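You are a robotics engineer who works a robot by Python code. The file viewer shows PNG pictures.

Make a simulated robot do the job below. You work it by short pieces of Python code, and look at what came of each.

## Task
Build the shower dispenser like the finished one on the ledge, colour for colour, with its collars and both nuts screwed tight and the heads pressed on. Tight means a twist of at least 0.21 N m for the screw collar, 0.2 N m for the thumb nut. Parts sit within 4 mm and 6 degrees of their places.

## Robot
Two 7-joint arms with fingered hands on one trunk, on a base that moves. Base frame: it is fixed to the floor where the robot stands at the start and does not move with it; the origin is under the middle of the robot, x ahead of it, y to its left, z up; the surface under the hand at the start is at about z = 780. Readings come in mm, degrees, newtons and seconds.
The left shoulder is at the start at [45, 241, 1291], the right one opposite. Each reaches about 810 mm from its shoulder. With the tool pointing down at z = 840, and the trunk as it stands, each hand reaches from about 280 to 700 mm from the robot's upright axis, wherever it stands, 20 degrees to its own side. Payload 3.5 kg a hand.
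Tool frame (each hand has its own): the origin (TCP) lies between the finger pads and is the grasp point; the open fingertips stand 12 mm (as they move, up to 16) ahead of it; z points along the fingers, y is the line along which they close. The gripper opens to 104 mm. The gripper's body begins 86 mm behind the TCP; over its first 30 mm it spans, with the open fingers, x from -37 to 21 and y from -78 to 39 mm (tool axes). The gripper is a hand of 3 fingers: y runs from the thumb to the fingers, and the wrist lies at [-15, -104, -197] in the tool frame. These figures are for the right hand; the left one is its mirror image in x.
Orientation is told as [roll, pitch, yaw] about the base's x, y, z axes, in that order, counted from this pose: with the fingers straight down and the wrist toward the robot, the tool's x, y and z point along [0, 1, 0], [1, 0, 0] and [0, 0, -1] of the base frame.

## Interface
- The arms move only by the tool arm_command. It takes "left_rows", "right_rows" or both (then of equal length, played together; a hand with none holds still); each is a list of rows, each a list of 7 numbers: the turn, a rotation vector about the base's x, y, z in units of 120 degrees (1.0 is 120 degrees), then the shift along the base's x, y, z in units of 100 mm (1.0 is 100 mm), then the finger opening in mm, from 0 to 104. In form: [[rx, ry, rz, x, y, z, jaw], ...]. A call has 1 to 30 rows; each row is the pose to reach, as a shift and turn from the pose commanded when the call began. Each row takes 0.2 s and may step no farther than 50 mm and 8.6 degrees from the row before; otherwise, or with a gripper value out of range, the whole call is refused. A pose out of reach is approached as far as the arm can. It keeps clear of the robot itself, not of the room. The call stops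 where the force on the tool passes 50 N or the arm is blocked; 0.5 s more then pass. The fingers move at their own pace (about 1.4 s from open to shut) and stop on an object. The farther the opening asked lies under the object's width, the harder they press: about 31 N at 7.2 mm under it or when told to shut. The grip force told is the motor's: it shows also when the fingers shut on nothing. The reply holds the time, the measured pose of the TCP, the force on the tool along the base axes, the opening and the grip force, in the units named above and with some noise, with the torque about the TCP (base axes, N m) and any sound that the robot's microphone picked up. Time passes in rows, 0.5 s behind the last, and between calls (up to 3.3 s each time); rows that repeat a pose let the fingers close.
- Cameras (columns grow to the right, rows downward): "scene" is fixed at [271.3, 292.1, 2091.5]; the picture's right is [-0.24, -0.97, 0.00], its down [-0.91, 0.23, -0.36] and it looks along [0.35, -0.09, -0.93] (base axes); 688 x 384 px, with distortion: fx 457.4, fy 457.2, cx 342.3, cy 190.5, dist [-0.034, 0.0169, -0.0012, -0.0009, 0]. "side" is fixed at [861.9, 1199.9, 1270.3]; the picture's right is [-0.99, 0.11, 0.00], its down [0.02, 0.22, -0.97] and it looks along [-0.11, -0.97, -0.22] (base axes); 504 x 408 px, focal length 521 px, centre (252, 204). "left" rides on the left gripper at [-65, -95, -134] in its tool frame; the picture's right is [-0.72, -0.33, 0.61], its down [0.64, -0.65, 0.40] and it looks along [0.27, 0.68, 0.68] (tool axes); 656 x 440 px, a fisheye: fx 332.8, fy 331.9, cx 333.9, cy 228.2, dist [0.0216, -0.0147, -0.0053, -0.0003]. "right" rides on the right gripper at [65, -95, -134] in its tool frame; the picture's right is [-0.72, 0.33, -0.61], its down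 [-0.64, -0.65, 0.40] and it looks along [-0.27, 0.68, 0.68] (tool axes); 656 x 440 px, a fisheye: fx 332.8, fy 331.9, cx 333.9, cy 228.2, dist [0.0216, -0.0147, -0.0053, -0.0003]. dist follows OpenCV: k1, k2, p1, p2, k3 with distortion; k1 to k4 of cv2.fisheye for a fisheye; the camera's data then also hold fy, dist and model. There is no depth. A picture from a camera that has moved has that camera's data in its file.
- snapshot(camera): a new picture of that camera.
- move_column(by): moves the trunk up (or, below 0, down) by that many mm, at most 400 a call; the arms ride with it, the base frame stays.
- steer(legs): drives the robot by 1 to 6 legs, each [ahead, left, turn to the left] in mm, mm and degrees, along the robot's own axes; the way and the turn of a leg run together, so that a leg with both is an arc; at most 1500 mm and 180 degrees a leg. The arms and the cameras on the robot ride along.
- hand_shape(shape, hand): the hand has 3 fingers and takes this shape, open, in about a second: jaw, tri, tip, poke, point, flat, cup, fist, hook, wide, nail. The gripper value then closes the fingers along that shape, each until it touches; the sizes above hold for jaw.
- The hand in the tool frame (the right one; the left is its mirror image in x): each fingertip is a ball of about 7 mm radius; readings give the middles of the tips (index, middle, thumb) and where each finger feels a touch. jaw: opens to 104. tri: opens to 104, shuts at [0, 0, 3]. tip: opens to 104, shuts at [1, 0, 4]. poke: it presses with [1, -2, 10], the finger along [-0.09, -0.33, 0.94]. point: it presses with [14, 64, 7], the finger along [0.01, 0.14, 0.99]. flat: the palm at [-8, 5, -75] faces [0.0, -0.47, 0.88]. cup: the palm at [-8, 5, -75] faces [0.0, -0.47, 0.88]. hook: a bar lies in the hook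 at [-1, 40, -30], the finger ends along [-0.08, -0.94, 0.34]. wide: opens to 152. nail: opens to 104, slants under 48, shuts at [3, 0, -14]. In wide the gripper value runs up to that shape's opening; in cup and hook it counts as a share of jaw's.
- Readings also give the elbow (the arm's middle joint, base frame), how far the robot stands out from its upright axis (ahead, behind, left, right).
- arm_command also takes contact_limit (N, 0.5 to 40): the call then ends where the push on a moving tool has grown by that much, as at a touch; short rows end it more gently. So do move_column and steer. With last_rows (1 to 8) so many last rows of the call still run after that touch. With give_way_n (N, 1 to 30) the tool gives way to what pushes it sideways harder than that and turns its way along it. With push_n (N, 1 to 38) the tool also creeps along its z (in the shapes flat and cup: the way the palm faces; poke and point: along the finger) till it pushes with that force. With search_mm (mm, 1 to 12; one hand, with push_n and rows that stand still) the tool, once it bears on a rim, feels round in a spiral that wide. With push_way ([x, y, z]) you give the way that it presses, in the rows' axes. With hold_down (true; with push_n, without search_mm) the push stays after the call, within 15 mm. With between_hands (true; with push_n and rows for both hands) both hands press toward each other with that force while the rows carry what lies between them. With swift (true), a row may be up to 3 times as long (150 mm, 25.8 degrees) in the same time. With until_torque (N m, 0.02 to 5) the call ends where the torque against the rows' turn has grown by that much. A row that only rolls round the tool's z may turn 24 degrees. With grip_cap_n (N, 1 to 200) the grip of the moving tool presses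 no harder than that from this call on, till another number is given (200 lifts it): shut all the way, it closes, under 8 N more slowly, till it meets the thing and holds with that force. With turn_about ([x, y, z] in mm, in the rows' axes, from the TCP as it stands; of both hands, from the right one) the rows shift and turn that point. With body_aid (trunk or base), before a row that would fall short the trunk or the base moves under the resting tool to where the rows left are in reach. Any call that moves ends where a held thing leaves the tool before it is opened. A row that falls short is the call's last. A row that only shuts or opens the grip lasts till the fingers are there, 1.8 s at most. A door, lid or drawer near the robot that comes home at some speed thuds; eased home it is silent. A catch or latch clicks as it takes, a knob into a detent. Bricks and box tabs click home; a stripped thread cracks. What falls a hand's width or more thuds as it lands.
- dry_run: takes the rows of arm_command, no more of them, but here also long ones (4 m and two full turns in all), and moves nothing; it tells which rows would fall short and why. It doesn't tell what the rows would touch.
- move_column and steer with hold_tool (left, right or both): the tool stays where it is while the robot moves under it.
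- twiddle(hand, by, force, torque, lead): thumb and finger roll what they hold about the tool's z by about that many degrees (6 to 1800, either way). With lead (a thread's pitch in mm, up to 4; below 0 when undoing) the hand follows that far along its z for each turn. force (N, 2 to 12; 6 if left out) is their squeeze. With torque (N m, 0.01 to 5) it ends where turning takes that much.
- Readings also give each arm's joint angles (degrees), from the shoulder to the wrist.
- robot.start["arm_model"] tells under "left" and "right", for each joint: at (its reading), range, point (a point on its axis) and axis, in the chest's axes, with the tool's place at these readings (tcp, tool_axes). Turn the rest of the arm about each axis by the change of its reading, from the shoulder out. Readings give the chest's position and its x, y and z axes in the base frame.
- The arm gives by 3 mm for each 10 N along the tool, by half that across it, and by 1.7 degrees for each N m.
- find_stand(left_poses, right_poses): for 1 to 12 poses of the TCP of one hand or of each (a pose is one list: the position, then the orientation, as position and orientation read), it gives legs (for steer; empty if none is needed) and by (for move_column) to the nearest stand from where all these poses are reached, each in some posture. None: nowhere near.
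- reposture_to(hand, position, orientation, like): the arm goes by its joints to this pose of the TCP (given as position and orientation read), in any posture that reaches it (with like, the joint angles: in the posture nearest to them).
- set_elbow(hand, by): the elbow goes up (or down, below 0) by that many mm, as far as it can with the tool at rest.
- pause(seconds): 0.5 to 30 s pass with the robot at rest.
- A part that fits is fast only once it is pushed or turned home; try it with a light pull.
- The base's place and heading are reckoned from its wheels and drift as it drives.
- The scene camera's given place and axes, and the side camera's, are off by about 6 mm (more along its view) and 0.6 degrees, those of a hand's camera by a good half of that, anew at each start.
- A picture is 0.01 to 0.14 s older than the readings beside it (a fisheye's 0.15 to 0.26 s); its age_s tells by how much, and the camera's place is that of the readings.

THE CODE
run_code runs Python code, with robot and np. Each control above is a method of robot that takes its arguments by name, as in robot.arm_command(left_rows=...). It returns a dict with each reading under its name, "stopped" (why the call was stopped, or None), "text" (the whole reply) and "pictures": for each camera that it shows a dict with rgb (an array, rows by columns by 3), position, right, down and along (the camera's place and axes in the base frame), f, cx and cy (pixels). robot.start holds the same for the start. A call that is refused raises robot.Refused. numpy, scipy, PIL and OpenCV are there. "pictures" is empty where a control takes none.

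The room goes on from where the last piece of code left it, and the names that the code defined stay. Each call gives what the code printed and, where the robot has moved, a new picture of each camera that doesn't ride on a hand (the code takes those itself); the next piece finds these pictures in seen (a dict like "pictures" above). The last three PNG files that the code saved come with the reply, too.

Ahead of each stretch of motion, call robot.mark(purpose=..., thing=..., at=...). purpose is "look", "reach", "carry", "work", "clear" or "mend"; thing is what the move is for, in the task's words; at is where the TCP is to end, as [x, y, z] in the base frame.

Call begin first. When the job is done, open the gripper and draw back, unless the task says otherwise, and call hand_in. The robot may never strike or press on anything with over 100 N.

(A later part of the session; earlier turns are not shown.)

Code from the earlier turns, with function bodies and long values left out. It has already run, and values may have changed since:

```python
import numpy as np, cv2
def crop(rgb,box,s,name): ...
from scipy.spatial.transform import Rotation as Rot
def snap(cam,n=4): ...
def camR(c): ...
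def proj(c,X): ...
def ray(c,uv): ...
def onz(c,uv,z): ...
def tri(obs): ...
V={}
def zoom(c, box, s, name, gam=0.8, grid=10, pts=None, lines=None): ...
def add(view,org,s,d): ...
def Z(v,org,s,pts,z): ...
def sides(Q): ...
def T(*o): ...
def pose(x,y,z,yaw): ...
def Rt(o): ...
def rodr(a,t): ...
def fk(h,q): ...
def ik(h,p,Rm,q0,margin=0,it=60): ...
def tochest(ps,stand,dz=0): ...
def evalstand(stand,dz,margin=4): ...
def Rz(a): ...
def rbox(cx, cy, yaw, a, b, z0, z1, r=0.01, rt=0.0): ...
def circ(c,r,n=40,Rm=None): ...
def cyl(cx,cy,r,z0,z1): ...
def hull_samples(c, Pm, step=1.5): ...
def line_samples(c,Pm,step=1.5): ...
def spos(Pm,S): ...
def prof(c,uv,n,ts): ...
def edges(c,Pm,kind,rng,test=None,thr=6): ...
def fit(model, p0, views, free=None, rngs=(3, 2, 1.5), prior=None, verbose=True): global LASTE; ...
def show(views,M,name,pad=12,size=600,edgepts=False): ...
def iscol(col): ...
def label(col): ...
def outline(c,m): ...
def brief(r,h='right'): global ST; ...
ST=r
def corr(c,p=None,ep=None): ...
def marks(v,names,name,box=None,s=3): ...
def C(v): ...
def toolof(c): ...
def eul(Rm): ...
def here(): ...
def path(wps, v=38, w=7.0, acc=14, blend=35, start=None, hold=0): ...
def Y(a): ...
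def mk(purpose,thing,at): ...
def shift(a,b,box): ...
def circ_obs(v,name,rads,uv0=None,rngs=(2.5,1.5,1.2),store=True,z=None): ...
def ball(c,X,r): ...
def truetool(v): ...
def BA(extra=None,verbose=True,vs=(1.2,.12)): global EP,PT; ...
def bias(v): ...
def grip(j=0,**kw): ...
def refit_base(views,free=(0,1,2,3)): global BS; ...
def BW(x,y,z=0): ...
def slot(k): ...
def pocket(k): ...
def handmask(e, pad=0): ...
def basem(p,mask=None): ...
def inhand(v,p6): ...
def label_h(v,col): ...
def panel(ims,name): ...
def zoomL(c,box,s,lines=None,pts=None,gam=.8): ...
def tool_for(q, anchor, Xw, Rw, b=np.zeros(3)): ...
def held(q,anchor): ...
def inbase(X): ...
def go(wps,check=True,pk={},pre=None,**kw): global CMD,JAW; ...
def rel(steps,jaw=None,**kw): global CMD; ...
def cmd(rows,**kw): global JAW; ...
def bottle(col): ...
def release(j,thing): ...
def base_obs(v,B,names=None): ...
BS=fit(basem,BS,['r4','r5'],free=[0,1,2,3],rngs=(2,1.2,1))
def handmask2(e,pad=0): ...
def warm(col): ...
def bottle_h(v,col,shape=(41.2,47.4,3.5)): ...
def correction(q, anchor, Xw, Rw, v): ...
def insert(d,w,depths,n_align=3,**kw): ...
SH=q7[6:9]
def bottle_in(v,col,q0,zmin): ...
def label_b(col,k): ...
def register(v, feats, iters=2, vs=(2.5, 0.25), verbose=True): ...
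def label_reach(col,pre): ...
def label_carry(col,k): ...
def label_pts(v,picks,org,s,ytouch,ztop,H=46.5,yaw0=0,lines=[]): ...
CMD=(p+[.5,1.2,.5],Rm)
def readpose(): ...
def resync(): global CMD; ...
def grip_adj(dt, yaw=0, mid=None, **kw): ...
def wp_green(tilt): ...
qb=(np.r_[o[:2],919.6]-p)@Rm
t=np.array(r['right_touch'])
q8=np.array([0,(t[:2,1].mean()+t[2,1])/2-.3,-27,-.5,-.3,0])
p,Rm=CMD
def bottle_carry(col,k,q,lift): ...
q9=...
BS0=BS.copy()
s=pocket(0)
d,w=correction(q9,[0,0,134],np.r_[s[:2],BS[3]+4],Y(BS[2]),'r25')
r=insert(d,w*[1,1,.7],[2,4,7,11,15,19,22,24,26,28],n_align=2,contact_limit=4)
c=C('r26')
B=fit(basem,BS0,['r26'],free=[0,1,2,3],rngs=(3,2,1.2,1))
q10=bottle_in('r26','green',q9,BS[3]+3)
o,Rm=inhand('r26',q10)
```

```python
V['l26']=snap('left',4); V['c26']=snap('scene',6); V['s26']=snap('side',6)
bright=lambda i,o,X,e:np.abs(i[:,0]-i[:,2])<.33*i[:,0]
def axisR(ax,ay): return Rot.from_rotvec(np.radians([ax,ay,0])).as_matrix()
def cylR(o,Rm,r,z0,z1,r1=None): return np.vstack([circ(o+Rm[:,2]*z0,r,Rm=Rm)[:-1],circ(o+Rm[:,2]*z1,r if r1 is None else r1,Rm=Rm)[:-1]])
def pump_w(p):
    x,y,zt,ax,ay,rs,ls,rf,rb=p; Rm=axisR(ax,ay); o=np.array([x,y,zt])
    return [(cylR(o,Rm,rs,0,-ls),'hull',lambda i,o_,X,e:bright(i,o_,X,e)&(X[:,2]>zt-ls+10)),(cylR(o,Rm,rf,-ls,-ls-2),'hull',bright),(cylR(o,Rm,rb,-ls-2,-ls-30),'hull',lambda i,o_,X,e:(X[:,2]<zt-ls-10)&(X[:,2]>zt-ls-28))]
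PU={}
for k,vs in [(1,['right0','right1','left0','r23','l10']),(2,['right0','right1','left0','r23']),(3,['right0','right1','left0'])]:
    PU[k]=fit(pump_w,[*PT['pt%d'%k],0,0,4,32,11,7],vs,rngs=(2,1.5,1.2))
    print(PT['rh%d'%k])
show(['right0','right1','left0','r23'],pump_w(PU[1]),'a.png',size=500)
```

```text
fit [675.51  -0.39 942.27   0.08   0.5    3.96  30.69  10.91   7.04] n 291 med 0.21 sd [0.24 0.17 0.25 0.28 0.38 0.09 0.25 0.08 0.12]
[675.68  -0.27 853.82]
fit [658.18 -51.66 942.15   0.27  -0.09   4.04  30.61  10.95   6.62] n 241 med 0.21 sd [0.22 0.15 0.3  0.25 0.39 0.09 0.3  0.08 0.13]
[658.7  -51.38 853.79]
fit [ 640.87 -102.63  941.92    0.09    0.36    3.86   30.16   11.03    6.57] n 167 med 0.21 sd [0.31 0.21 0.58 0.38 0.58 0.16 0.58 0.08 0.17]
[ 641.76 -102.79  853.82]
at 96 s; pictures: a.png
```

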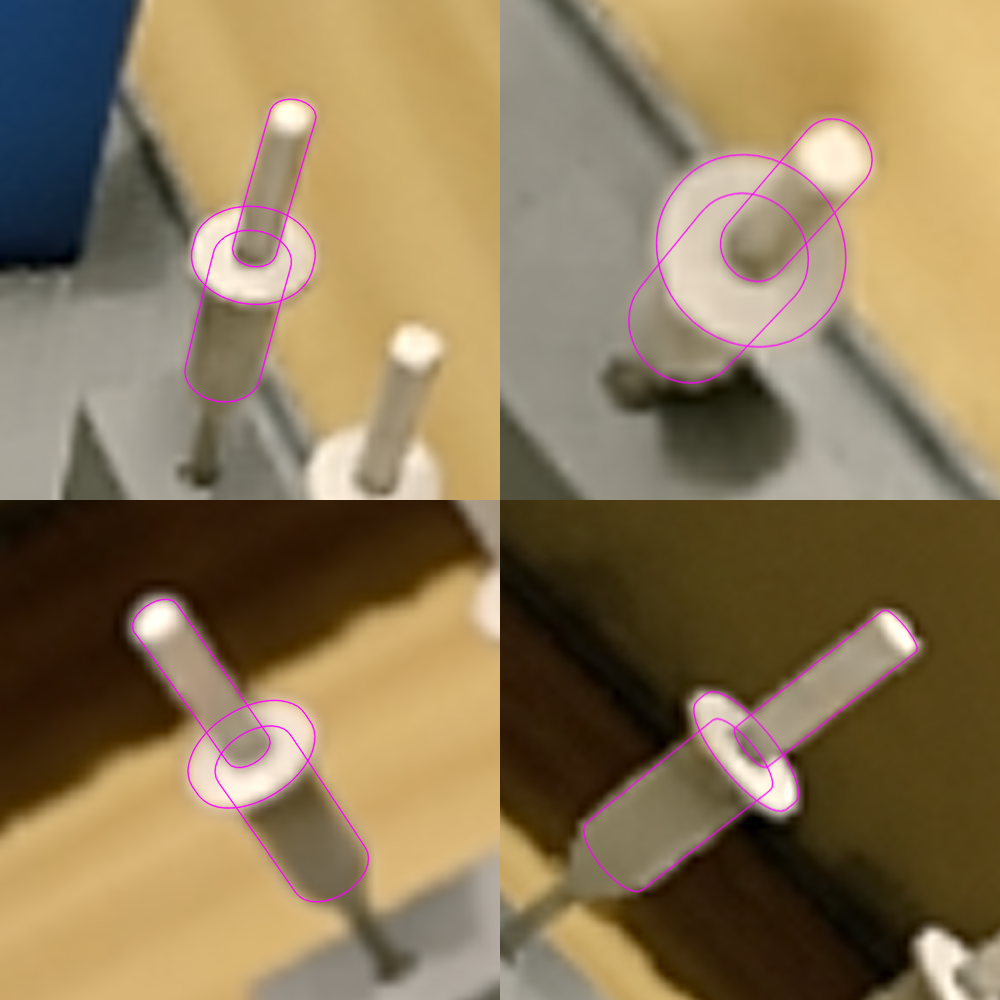

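```python
release(58,'green bottle')
p,Rm=resync()
QP=np.array([-2.2,-1.2,-9,2,0,0])   # top of the stem in the tool
def pump_reach(k,pre):
    tp,tR=tool_for(QP,[0,0,0],PU[k][:3],Y(-20)); mk('reach','pump',tp)
    return go(pre+[(tp+[-3,-2,52],tR,30),(tp,tR,30)],pk=dict(v=36,w=7,acc=11,blend=[15]+[35]*(len(pre)-1)+[30],hold=2))
pump_reach(3,[(p+[0,0,52],Rm,58),(p+[25,15,82],Y(-24),44)])
def pump_h(v,full=True):
    t=lambda i,o_,X,e:~handmask2(e,1)
    def m(q):
        o,Rm=inhand(v,np.r_[q[:5],0]); Lt=q[5] if len(q)>5 else 156
        zz=lambda X:(X-o)@Rm[:,2]
        M=[(cylR(o,Rm,4,0,30.5),'hull',lambda i,o_,X,e:t(i,o_,X,e)&(zz(X)<24)),(cylR(o,Rm,11,30.5,32.5),'hull',t),(cylR(o,Rm,6.9,32.5,62.5),'hull',lambda i,o_,X,e:t(i,o_,X,e)&(zz(X)>45)&(zz(X)<61))]
        if full: M.append((cylR(o,Rm,2.2,72,Lt),'hull',lambda i,o_,X,e:t(i,o_,X,e)&(zz(X)>80)))
        return M
    return m
V['r27']=snap('right',4); c=C('r27')
zoom(c,(200,200,400,400),6,'a.png',lines=[outline(c,m) for m in pump_w(PU[3])],pts=np.array(list(PT.values())))
zoom(c,(0,0,656,440),2,'b.png',pts=np.array(list(PT.values())))
```

```text
t 97.5 stop None | pos [490.4, -203.3, 899.6] ori [-0.1, 0.0, -25.7] F [0.6, -0.7, -0.1] M [-0.01, 0.03, 0.01] gap 57.4 grip 0.0
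   right_mean force: [0.24, 0.01, 1.11] | right_fingertips: [[5.7, 36.2, 3.9], [-10.7, 36.2, 3.8], [-0.1, -38.9, 2.5]] | right_joint angles: [-7.1, 21.4, 18.8, 100.3, 18.9, -60.8, 7.2] | right joints allow a turn about the tool's z of: [180.0, -140.0] | chest position: [164.5, 289.5, 1365.1]
t 100.4 stop None | pos [645.2, -101.4, 934.1] ori [0.0, -1.9, -20.1] F [0.4, -0.1, 0.4] M [-0.02, -0.01, -0.01] gap 31.7 grip 0.0
   right_mean force: [0.04, 0.2, -0.09] | right_fingertips: [[6.2, 21.0, 3.2], [-10.9, 22.3, 3.4], [0.3, -23.5, 3.1]] | right_joint angles: [18.4, 15.0, -0.9, 86.3, 5.3, -64.9, 15.1] | right joints allow a turn about the tool's z of: [100.0, -90.0] | chest position: [164.4, 289.5, 1365.1]
   at [ 644.96 -101.23  932.93] [ -0.14  -1.93 -20.03] err [ 1.92 -0.14 -0.04] 14 rows
at 100 s; pictures: scene, side, a.png, b.png
```

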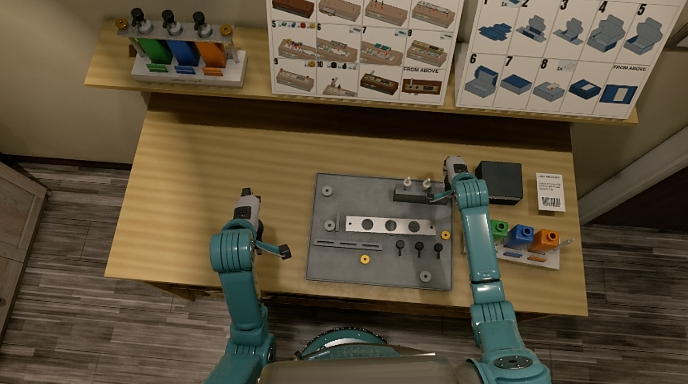

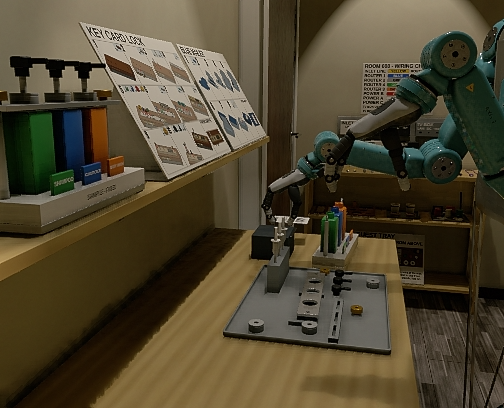

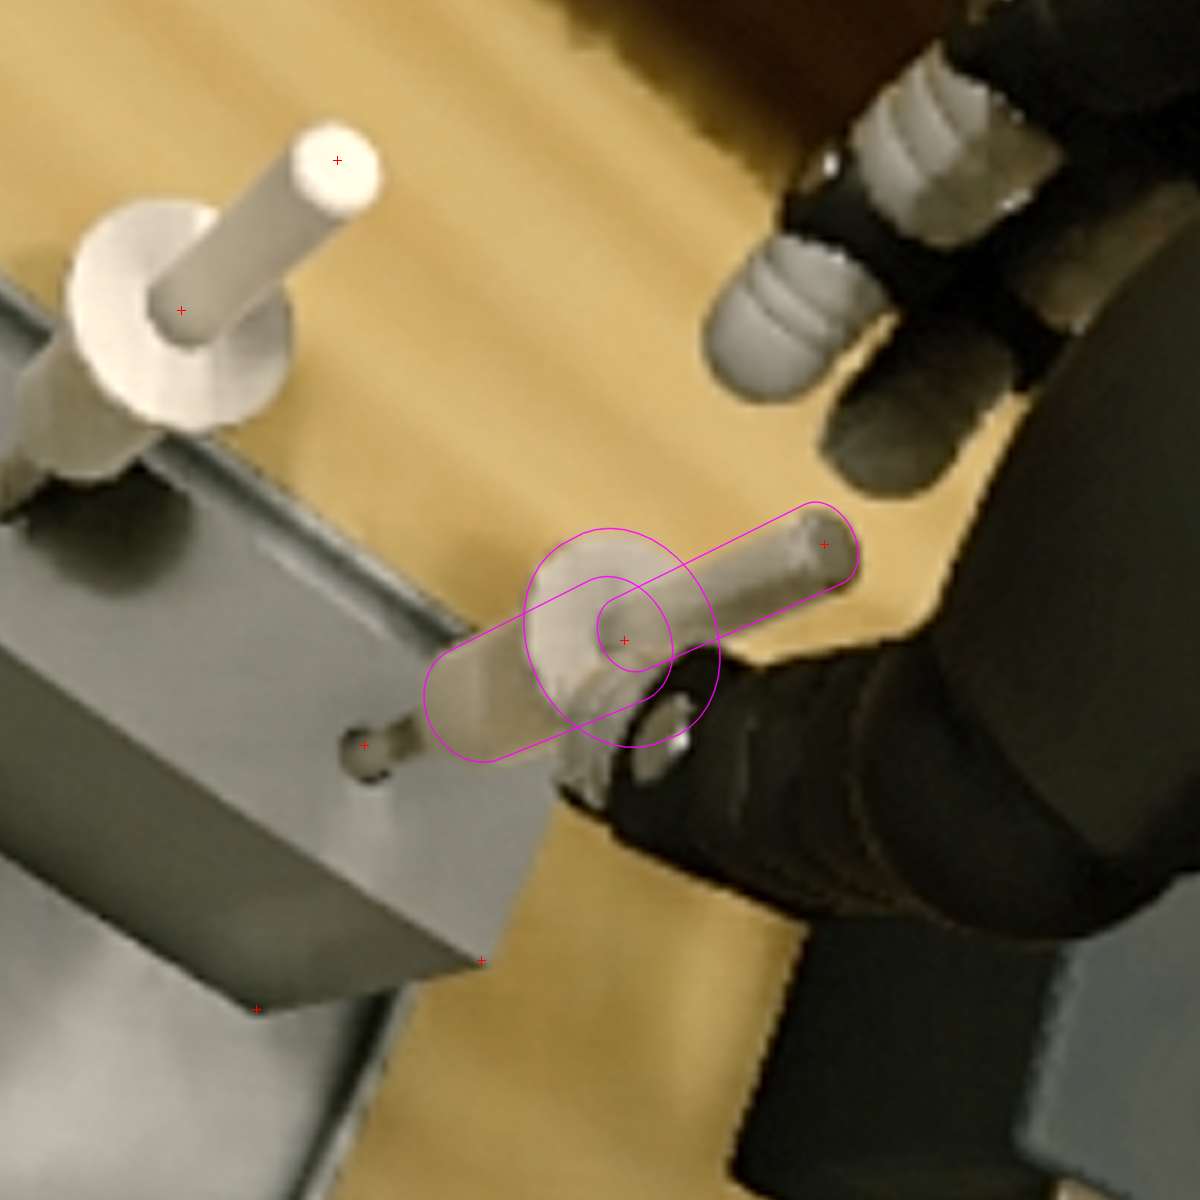

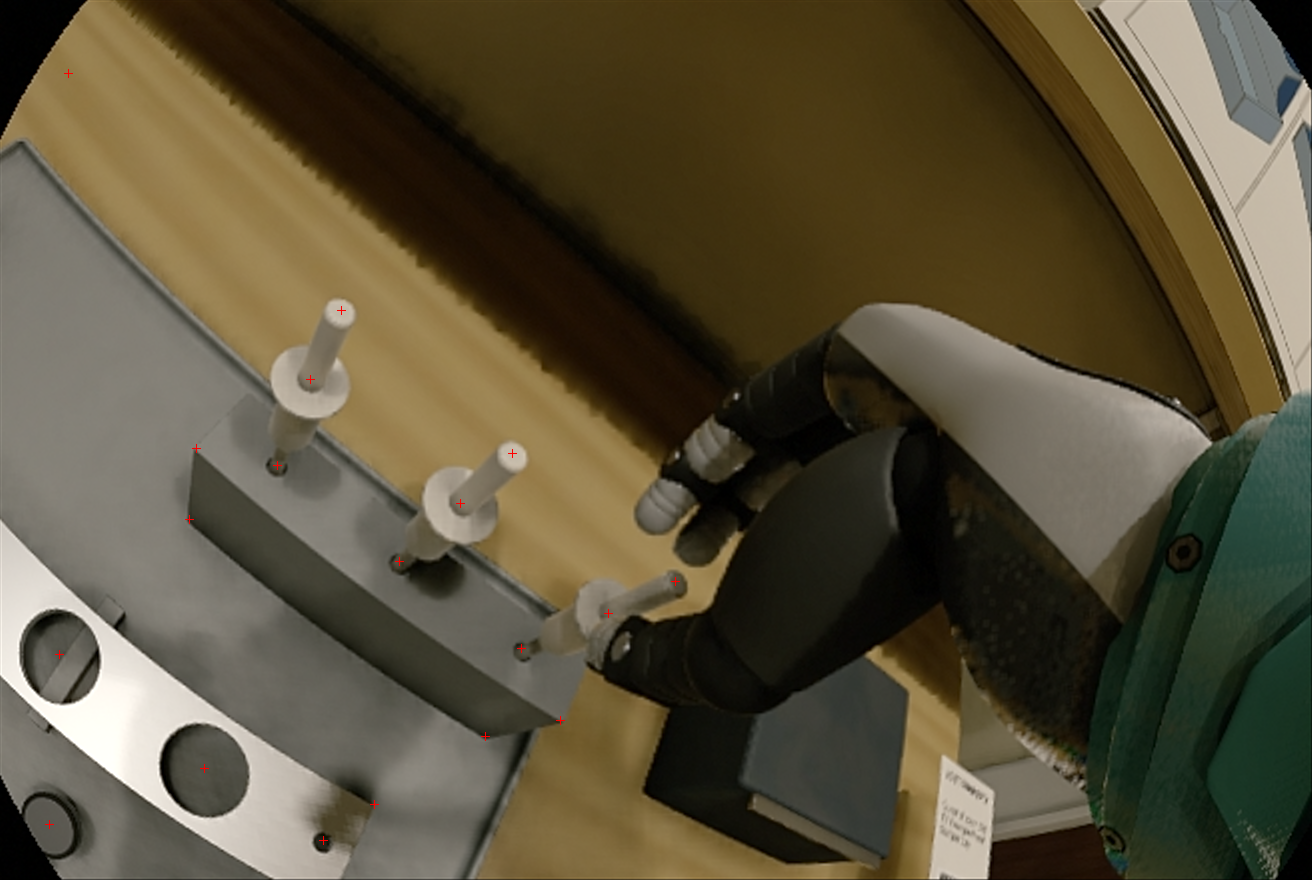

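```python
register('r27',dict(ph2=[17.4],ph3=[17.4],plR=[4],pt1=[3.9],pt2=[3.9],rh1=[3.6],rh2=[3.6],rh3=[3.6]))
def stem_in_tool(v,k):
    pw=fit(pump_w,PU[k],[v],free=[0,1],rngs=(3,2,1.2),verbose=False); p,Rm=truetool(v)
    s=(np.r_[pw[:2],pw[2]-13]-p)@Rm; print('stem in tool',s,pw[:2]-PU[k][:2]); return s
s=stem_in_tool('r27',3)
r=grip_adj([s[0]+2.2,s[1]+1.2,0],mid=22,grip_cap_n=12)
V['r28']=snap('right',4); c=C('r28')
q=fit(pump_h('r28',False),[*QP[:3],2,0],['r28'],rngs=(4,3,2,1.2),prior=lambda q:[(q[2]+9)*1.,(q[3]-2)*.3,q[4]*.3])
zoom(c,(230,230,380,380),7,'a.png',lines=[outline(c,m) for m in pump_h('r28',False)(q)])
```

```text
r27 res px [ 0.17 -0.15 -0.04  0.22  0.08  0.12  0.07 -0.26  0.01  0.25  0.07  0.25 -0.45 -0.08 -0.08 -0.53] dworld [ 1.13 -0.41 -0.18] [-0.02  0.16  0.08]
stem in tool [-3.2  -4.17  3.45] [ 0.35 -0.25]
t 102.9 stop None | pos [642.0, -101.0, 933.0] ori [-0.1, -1.9, -20.1] F [-0.3, -0.1, -0.1] M [0.0, 0.05, 0.0] gap 0.4 grip 8.1
   right_fingertips: [[5.0, -0.5, 2.2], [-12.1, 5.9, 3.2], [1.7, -7.1, 2.3]] | right_touch: [-, [-7.8, 3.3, 2.4], -] | right_joint angles: [17.7, 15.1, -0.8, 87.3, 5.3, -65.0, 15.2] | right joints allow a turn about the tool's z of: [110.0, -90.0] | chest position: [164.5, 289.5, 1365.1]
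fit [-3.33  3.63 -2.54  5.37  0.35] n 58 med 0.33 sd [0.63 0.95 1.22 0.5  0.36]
at 103 s; pictures: scene, side, a.png
```

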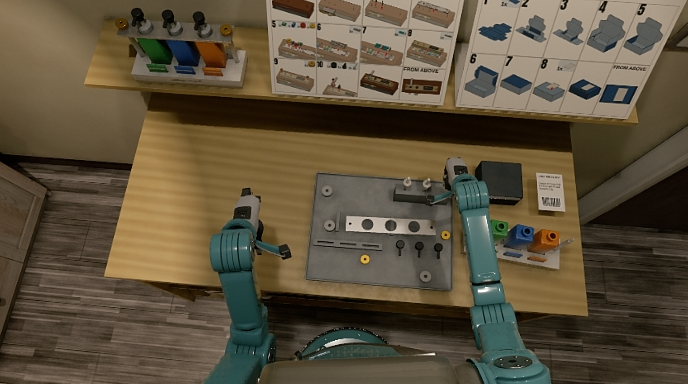

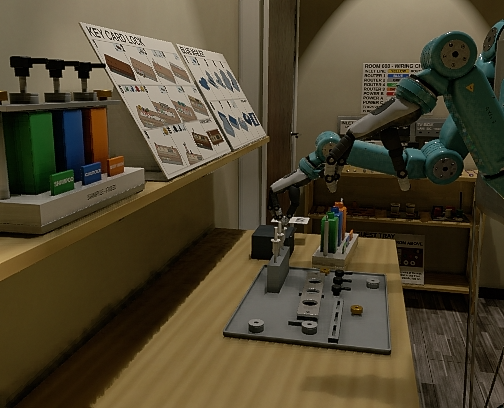

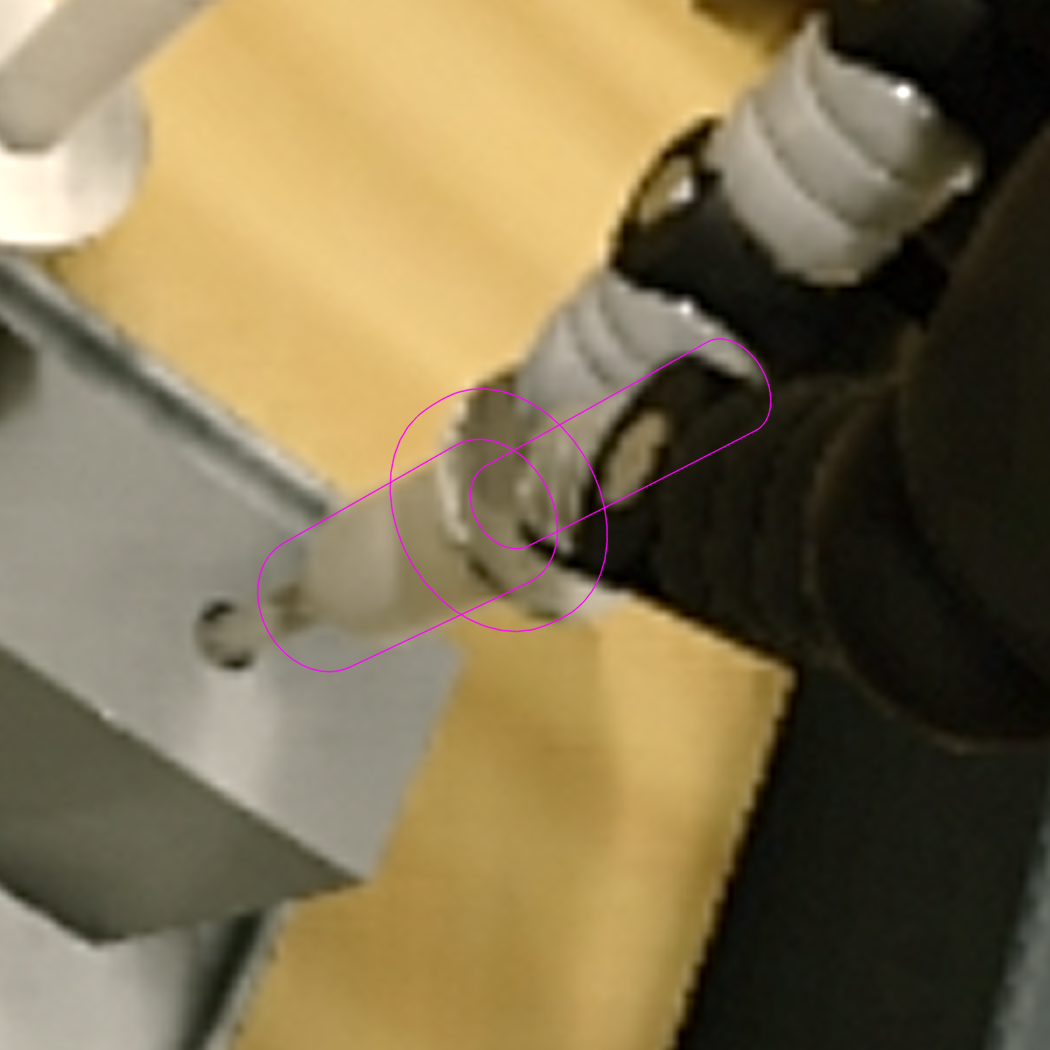

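```python
p,Rm=CMD; mk('mend','pump',p)
r=robot.hand_shape(shape='tip',hand='right'); brief(r); print(r['right_fingertips']); JAW=104.
d=Rm@np.array([-3.2,0,0])
r=rel([d*.5,d,d,d,d,d],jaw=24); print(r['right_fingertips'])
V['r29']=snap('right',4); c=C('r29')
register('r29',dict(ph2=[17.4],ph3=[17.4],plR=[4],pt1=[3.9],pt2=[3.9],rh1=[3.6],rh2=[3.6],rh3=[3.6]))
s=stem_in_tool('r29',3); c=C('r29'); p,Rm=truetool('r29'); tips=np.array(r['right_fingertips'])@Rm.T+p
zoom(c,(230,220,380,370),7,'a.png',lines=[outline(c,m) for m in pump_w(PU[3])]+[ball(c,X,6) for X in tips])
```

```text
t 103.8 stop None | pos [642.0, -101.0, 933.0] ori [0.0, -1.9, -20.1] F [0.1, 0.3, 0.1] M [-0.01, -0.01, -0.01] gap 92.9 grip 0.0
[[1.3, 54.1, 1.9], [-9.7, -3.9, -45.9], [0.1, -54.6, 3.0]]
t 105.5 stop None | pos [640.9, -102.9, 933.7] ori [0.0, -1.9, -20.1] F [0.6, -0.2, 0.2] M [-0.02, -0.03, 0.01] gap 26.4 grip 0.0
   right_mean force: [0.2, 0.04, 0.14] | right_fingertips: [[0.9, 16.4, 3.5], [-9.6, -4.0, -47.5], [0.2, -20.0, 2.1]] | right_joint angles: [17.4, 15.3, -0.6, 87.5, 5.6, -65.1, 15.0] | right joints allow a turn about the tool's z of: [110.0, -100.0] | chest position: [164.5, 289.5, 1365.1]
   at [ 639.32 -102.68  932.41] [ -0.05  -1.92 -20.14]
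[[0.9, 16.4, 3.5], [-9.6, -4.0, -47.5], [0.2, -20.0, 2.1]]
r29 res px [ 0.1  -0.19 -0.14  0.11  0.69  0.19  0.13 -0.43 -0.13  0.5  -0.11  0.37  0.1  -0.2  -0.28 -0.28] dworld [ 1.06 -0.35 -0.03] [-0.09  0.05  0.17]
stem in tool [1.79 1.4  3.54] [1.78 0.9 ]
at 105 s; pictures: scene, side, a.png
```

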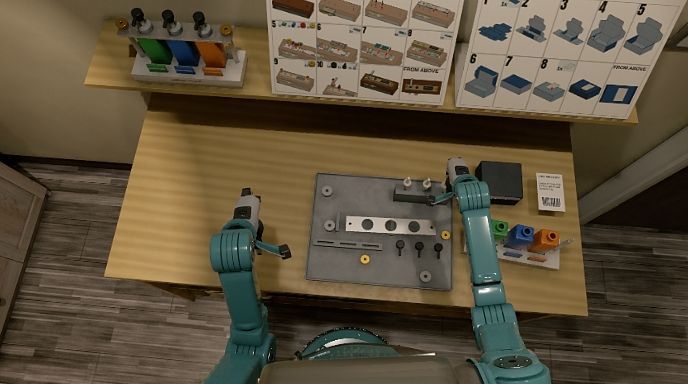

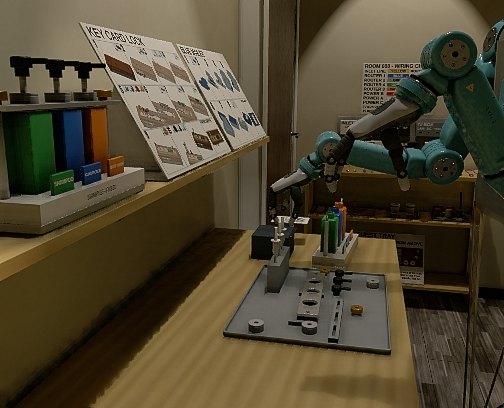

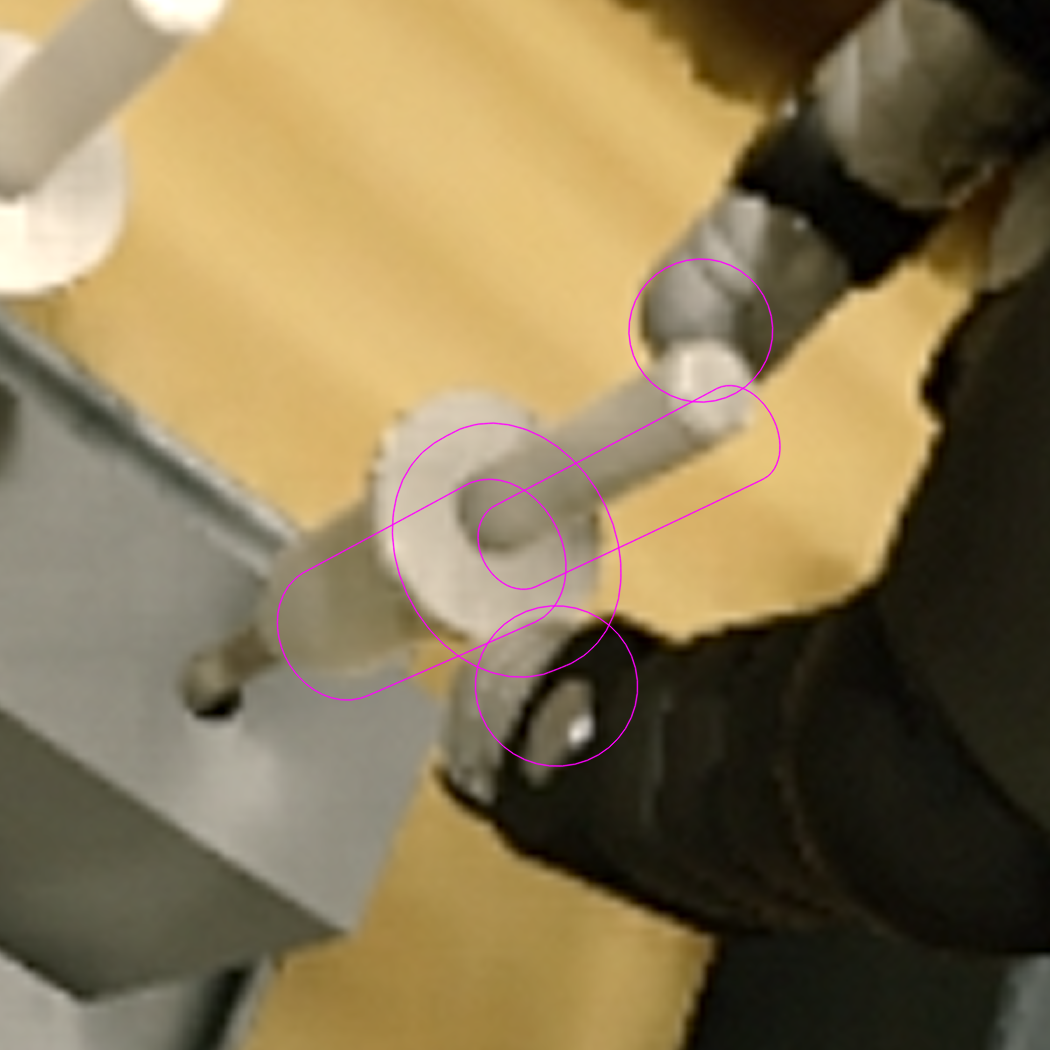

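```python
def stem_in_tool(v,k,top=None,show_=None):
    c=C(v); rh=PT['rh%d'%k]; p0=PU[k].copy(); p0[5:]=[4,30.5,11,6.9]
    if top is not None:
        p0[:2]=onz(c,top,p0[2])[0][:2]; dd=(p0[:2]-rh[:2])/(p0[2]-rh[2]+30); p0[3]=-np.degrees(dd[1]); p0[4]=np.degrees(dd[0])
    def mod(p):
        M=pump_w(p); return [(m[0],m[1],(lambda t:lambda i,o,X,e:t(i,o,X,e)&~handmask2(e,0))(m[2])) for m in M]
    def pri(p):
        X=p[:3]+axisR(p[3],p[4])[:,2]*(rh[2]-p[2]); return (X-rh)[:2]*1.
    pw=fit(mod,p0,[v],free=[0,1,3,4],rngs=(3,2,1.2),prior=pri); p,Rm=truetool(v)
    s=(pw[:3]-axisR(pw[3],pw[4])[:,2]*13-p)@Rm; print('stem in tool',s,pw[:2]-PU[k][:2])
    zoom(c,(230,220,380,370),7,'a.png',lines=[outline(c,m) for m in pump_w(pw)]); return s,pw
V['r29']=snap('right',4)
s,pw=stem_in_tool('r29',3,top=(230+708/7,220+385/7))
```

```text
fit [ 643.63 -100.13  941.92   -1.29    0.41    4.     30.5    11.      6.9 ] n 97 med 0.28 sd [0.11 0.14 0.32 0.26]
stem in tool [3.33 1.79 3.55] [2.76 2.51]
at 105 s; pictures: a.png
```

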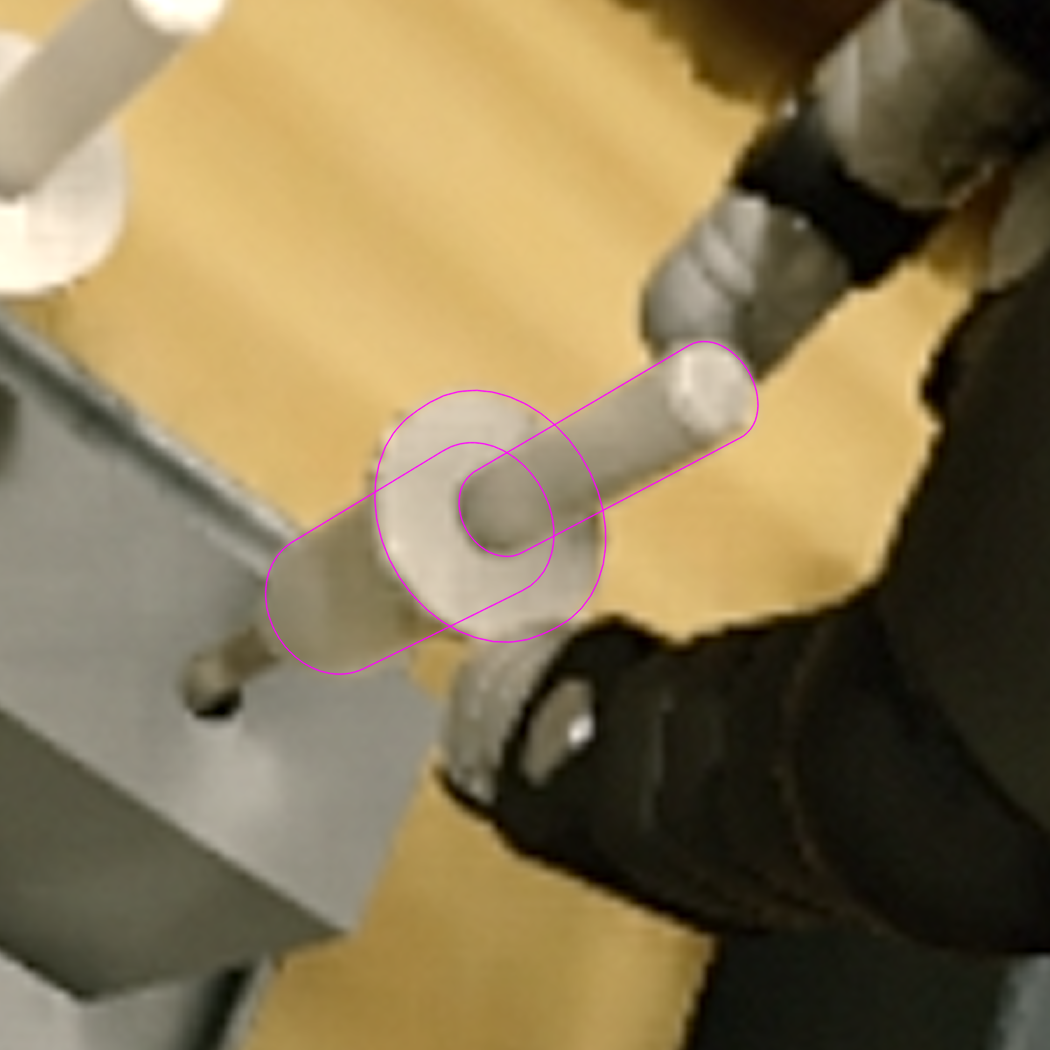

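```python
mk('reach','pump',CMD[0]+CMD[1]@[2.7,2,0])
def grip_adj(dt,yaw=0,mid=None,nmid=1,**kw):
    global CMD
    Rm=CMD[1] if CMD is not None else here()[1]; d=Rm@np.array(dt,float); w=Rm@[0,0,yaw]
    rows=[[*(w/120),*(d/100),float(mid)]]*nmid+[[*(w/120),*(d/100),0.]]
    r=cmd([[float(a) for a in x] for x in rows],**kw)
    CMD=(CMD[0]+d,Rot.from_rotvec(np.radians(w)).as_matrix()@CMD[1]) if (r['stopped'] is None and CMD is not None) else None
    return r
r=grip_adj([2.6,2.0,0],mid=20,nmid=2,grip_cap_n=7)
V['r30']=snap('right',4); c=C('r30')
zoom(c,(230,220,380,370),7,'a.png')
```

```text
t 107.5 stop None | pos [641.9, -101.2, 933.4] ori [-0.1, -1.9, -20.1] F [-0.1, 0.5, 0.1] M [-0.01, -0.02, 0.0] gap 5.4 grip 6.3
   right_mean force: [-0.16, 0.07, 0.29] | right_fingertips: [[1.0, 7.0, 3.1], [-9.4, -3.7, -50.7], [-0.3, -10.9, 2.0]] | right_touch: [[2.3, 3.8, 3.6], -, [0.6, -5.7, 3.7]] | right_joint angles: [17.9, 15.1, -0.8, 87.0, 5.3, -65.0, 15.1] | right joints allow a turn about the tool's z of: [100.0, -90.0] | chest position: [164.4, 289.5, 1365.1]
at 107 s; pictures: scene, side, a.png
```

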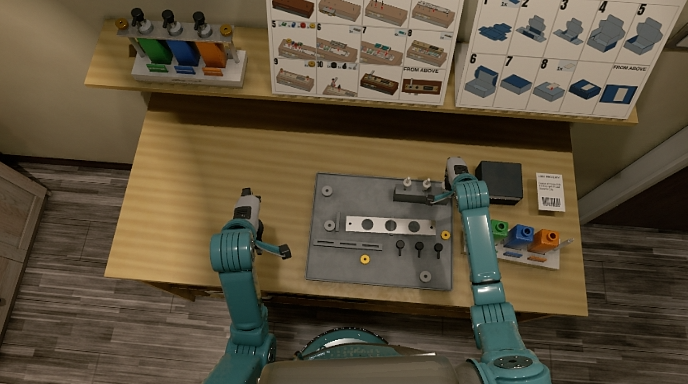

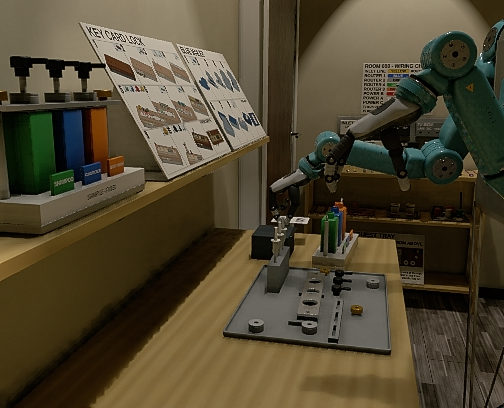

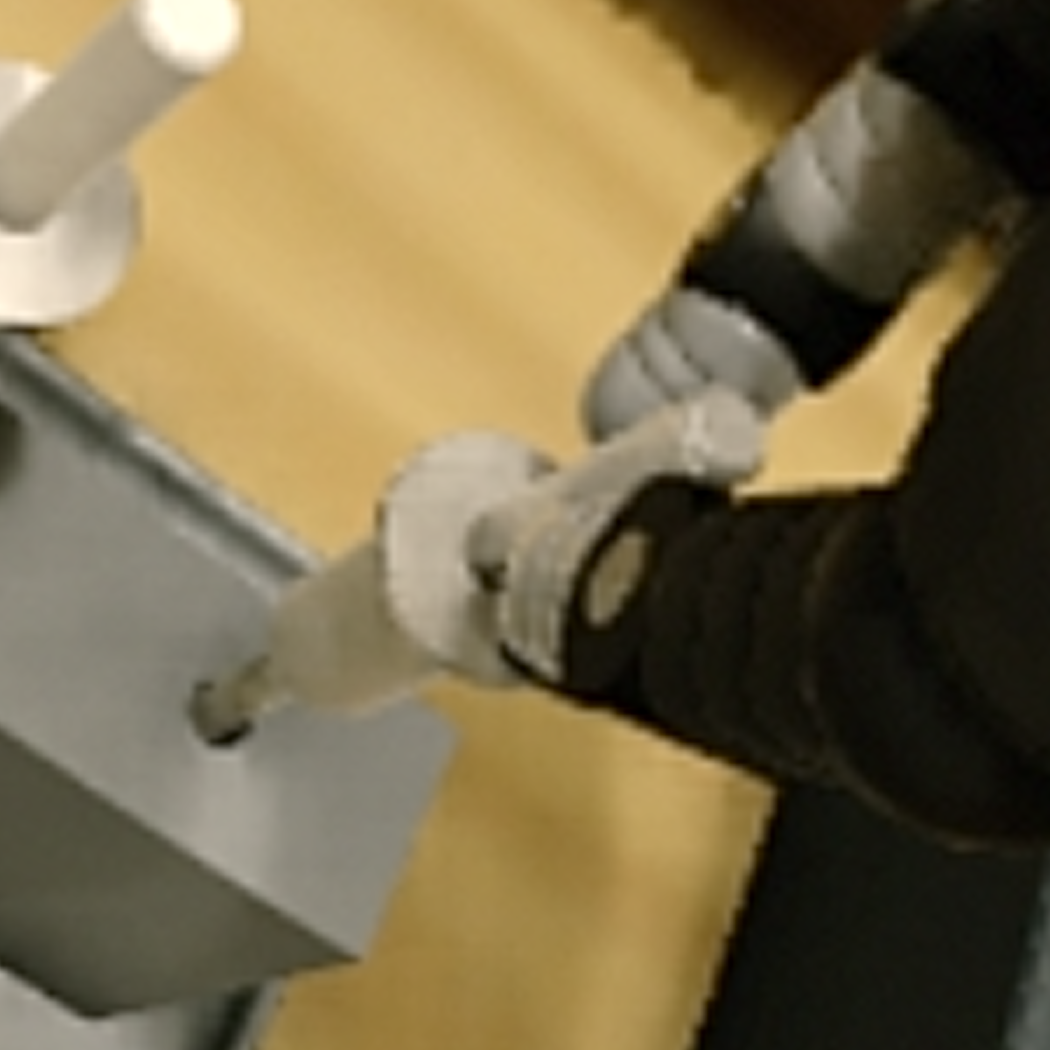

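```python
QH=np.array([1.3,-1,-9,2,0,0])
def neck(k,off=(-.8,.8)): return np.r_[BW(off[0],(1-k)*BS[4]+off[1])[:2],BS[3]-22+134]
def pump_carry(k,q):
    p,Rm=CMD; tp,tR=tool_for(q,[0,0,156],neck(k)+[0,0,10],Y(-25)); mk('carry','pump',tp-[0,0,134])
    return go([(p+[0,0,100],Rm,0),(p+[-12,-12,165],Rm,0),(tp+[6,6,12],tR,0),(tp,tR,0)],pk=dict(v=30,w=6,acc=7,blend=[22,40,12],hold=3))
pump_carry(2,QH)
V['r31']=snap('right',4); V['s31']=snap('side',6); V['c31']=snap('scene',6); c=C('r31')
zoom(c,(0,150,400,440),3.4,'a.png',lines=[outline(c,m) for m in basem(BS)]+[circ(neck(k),7.9) for k in range(3)])
cs=C('s31'); u=proj(cs,neck(2)+[0,0,80])[0]; zoom(cs,(u[0]-35,u[1]-45,u[0]+35,u[1]+45),11,'b.png',lines=[outline(cs,m) for m in pump_h('r31')(QH[:5])])
```

```text
t 112.2 stop None | pos [432.7, -325.5, 1085.1] ori [-0.2, -1.9, -24.8] F [-0.1, -0.7, 0.4] M [0.01, 0.0, -0.03] gap 5.3 grip 3.4
   right_mean force: [0.29, 0.28, -0.04] | right_fingertips: [[1.0, 7.0, 3.1], [-8.2, -3.5, -53.9], [-0.7, -11.6, 2.6]] | right_touch: [[2.5, 2.4, 4.3], -, [1.1, -5.7, 3.3]] | right_joint angles: [0.7, 33.3, 47.9, 107.7, 38.3, -90.6, -11.2] | right joints allow a turn about the tool's z of: [220.0, -170.0] | chest position: [164.5, 289.5, 1364.9]
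   at [ 431.64 -327.31 1083.71] [ -0.1   -1.83 -24.79] err [ 0.14 -0.22 -0.43] 23 rows
at 112 s; pictures: scene, side, a.png, b.png
```

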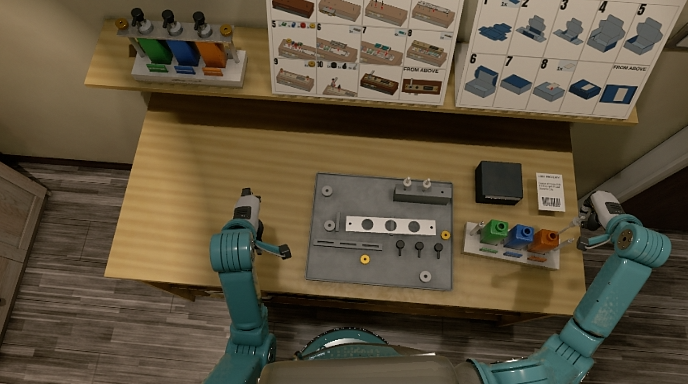

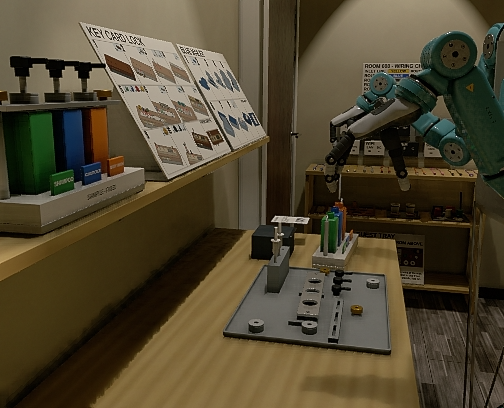

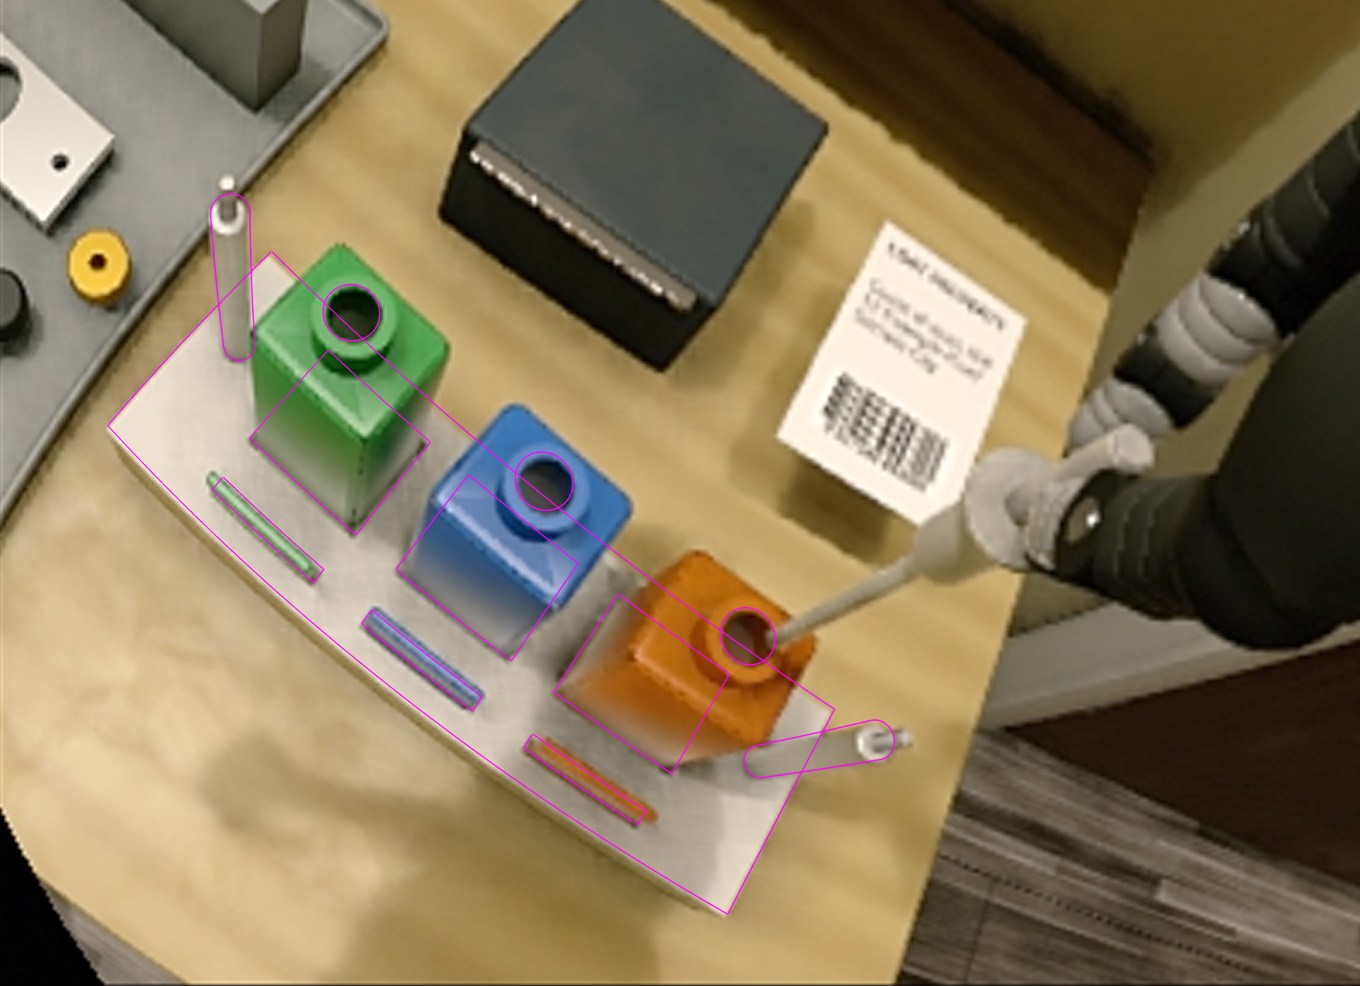

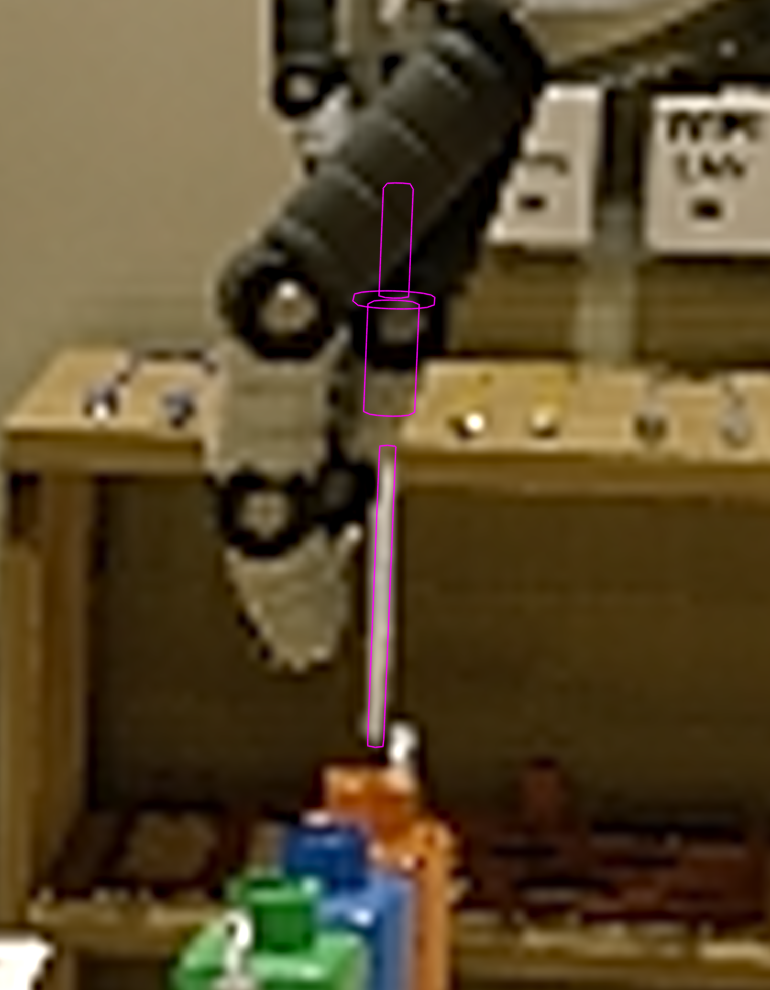

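```python
def neck_fit(v,k,z=None):
    c=C(v); X=neck(k); z=X[2] if z is None else z
    m=lambda p:[(circ([p[0],p[1],z],7.9),'line',lambda i,o,X,e:~handmask2(e,2)),(circ([p[0],p[1],z],11.9),'line',lambda i,o,X,e:~handmask2(e,2))]
    return np.r_[fit(m,X[:2],[v],rngs=(3,2,1.2),verbose=False),z]
def pump_fit(v,side,q0):
    r=ST; t=[x for x in r['right_touch'] if x is not None and not isinstance(x,str) and len(x)==3]
    q=fit(pump_h(v),q0[:5],[v],rngs=(5,3,2,1.2),prior=lambda q:[(q[2]+9)*1.5])
    c=C(v); cs=C(side); u=proj(cs,inhand(v,np.r_[q,0])[0]-[0,0,100])[0]
    panel([zoom(c,(190,250,360,370),6,None,lines=[outline(c,m) for m in pump_h(v)(q)]),zoom(cs,(u[0]-20,u[1]-36,u[0]+20,u[1]+36),10,None,lines=[outline(cs,m) for m in pump_h(v)(q)])],'a.png')
    return np.r_[q,0]
print(ST['right_touch'])
q=pump_fit('r31','s31',QH)
B=fit(basem,BS,['r31'],free=[0,1,2,3],rngs=(3,2,1.2,1)); BS0=BS.copy(); BS[:4]=B[:4]
NK=[neck_fit('r31',k) for k in range(3)]
for k in range(3): print(k,inbase(NK[k])-[0,(1-k)*BS[4],0])
BS[:4]=BS0[:4]
o,Rm=inhand('r31',q); print('tip vs neck',o+Rm@[0,0,156]-NK[2],'flange vs neck',o+Rm@[0,0,32.5]-NK[2],eul(Rm))
```

```text
[[2.5, 2.4, 4.3], None, [1.1, -5.7, 3.3]]
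fit [  2.5   -1.68 -10.58   2.1   -1.74] n 149 med 0.26 sd [0.29 0.47 0.62 0.22 0.13]
fit [ 458.88 -264.07  -25.1   813.79   68.16   44.19   50.19  -42.04    6.07   47.09  -10.92   90.34  270.59  119.12] n 602 med 0.12 sd [0.04 0.05 0.02 0.17]
0 [  1.04   0.   112.  ]
1 [  0.31  -0.58 112.  ]
2 [  0.39   0.05 112.  ]
tip vs neck [-2.25 -2.51 12.52] flange vs neck [ -0.06   0.85 135.95] [ -1.84   0.27 -24.82]
at 112 s; pictures: a.png
```

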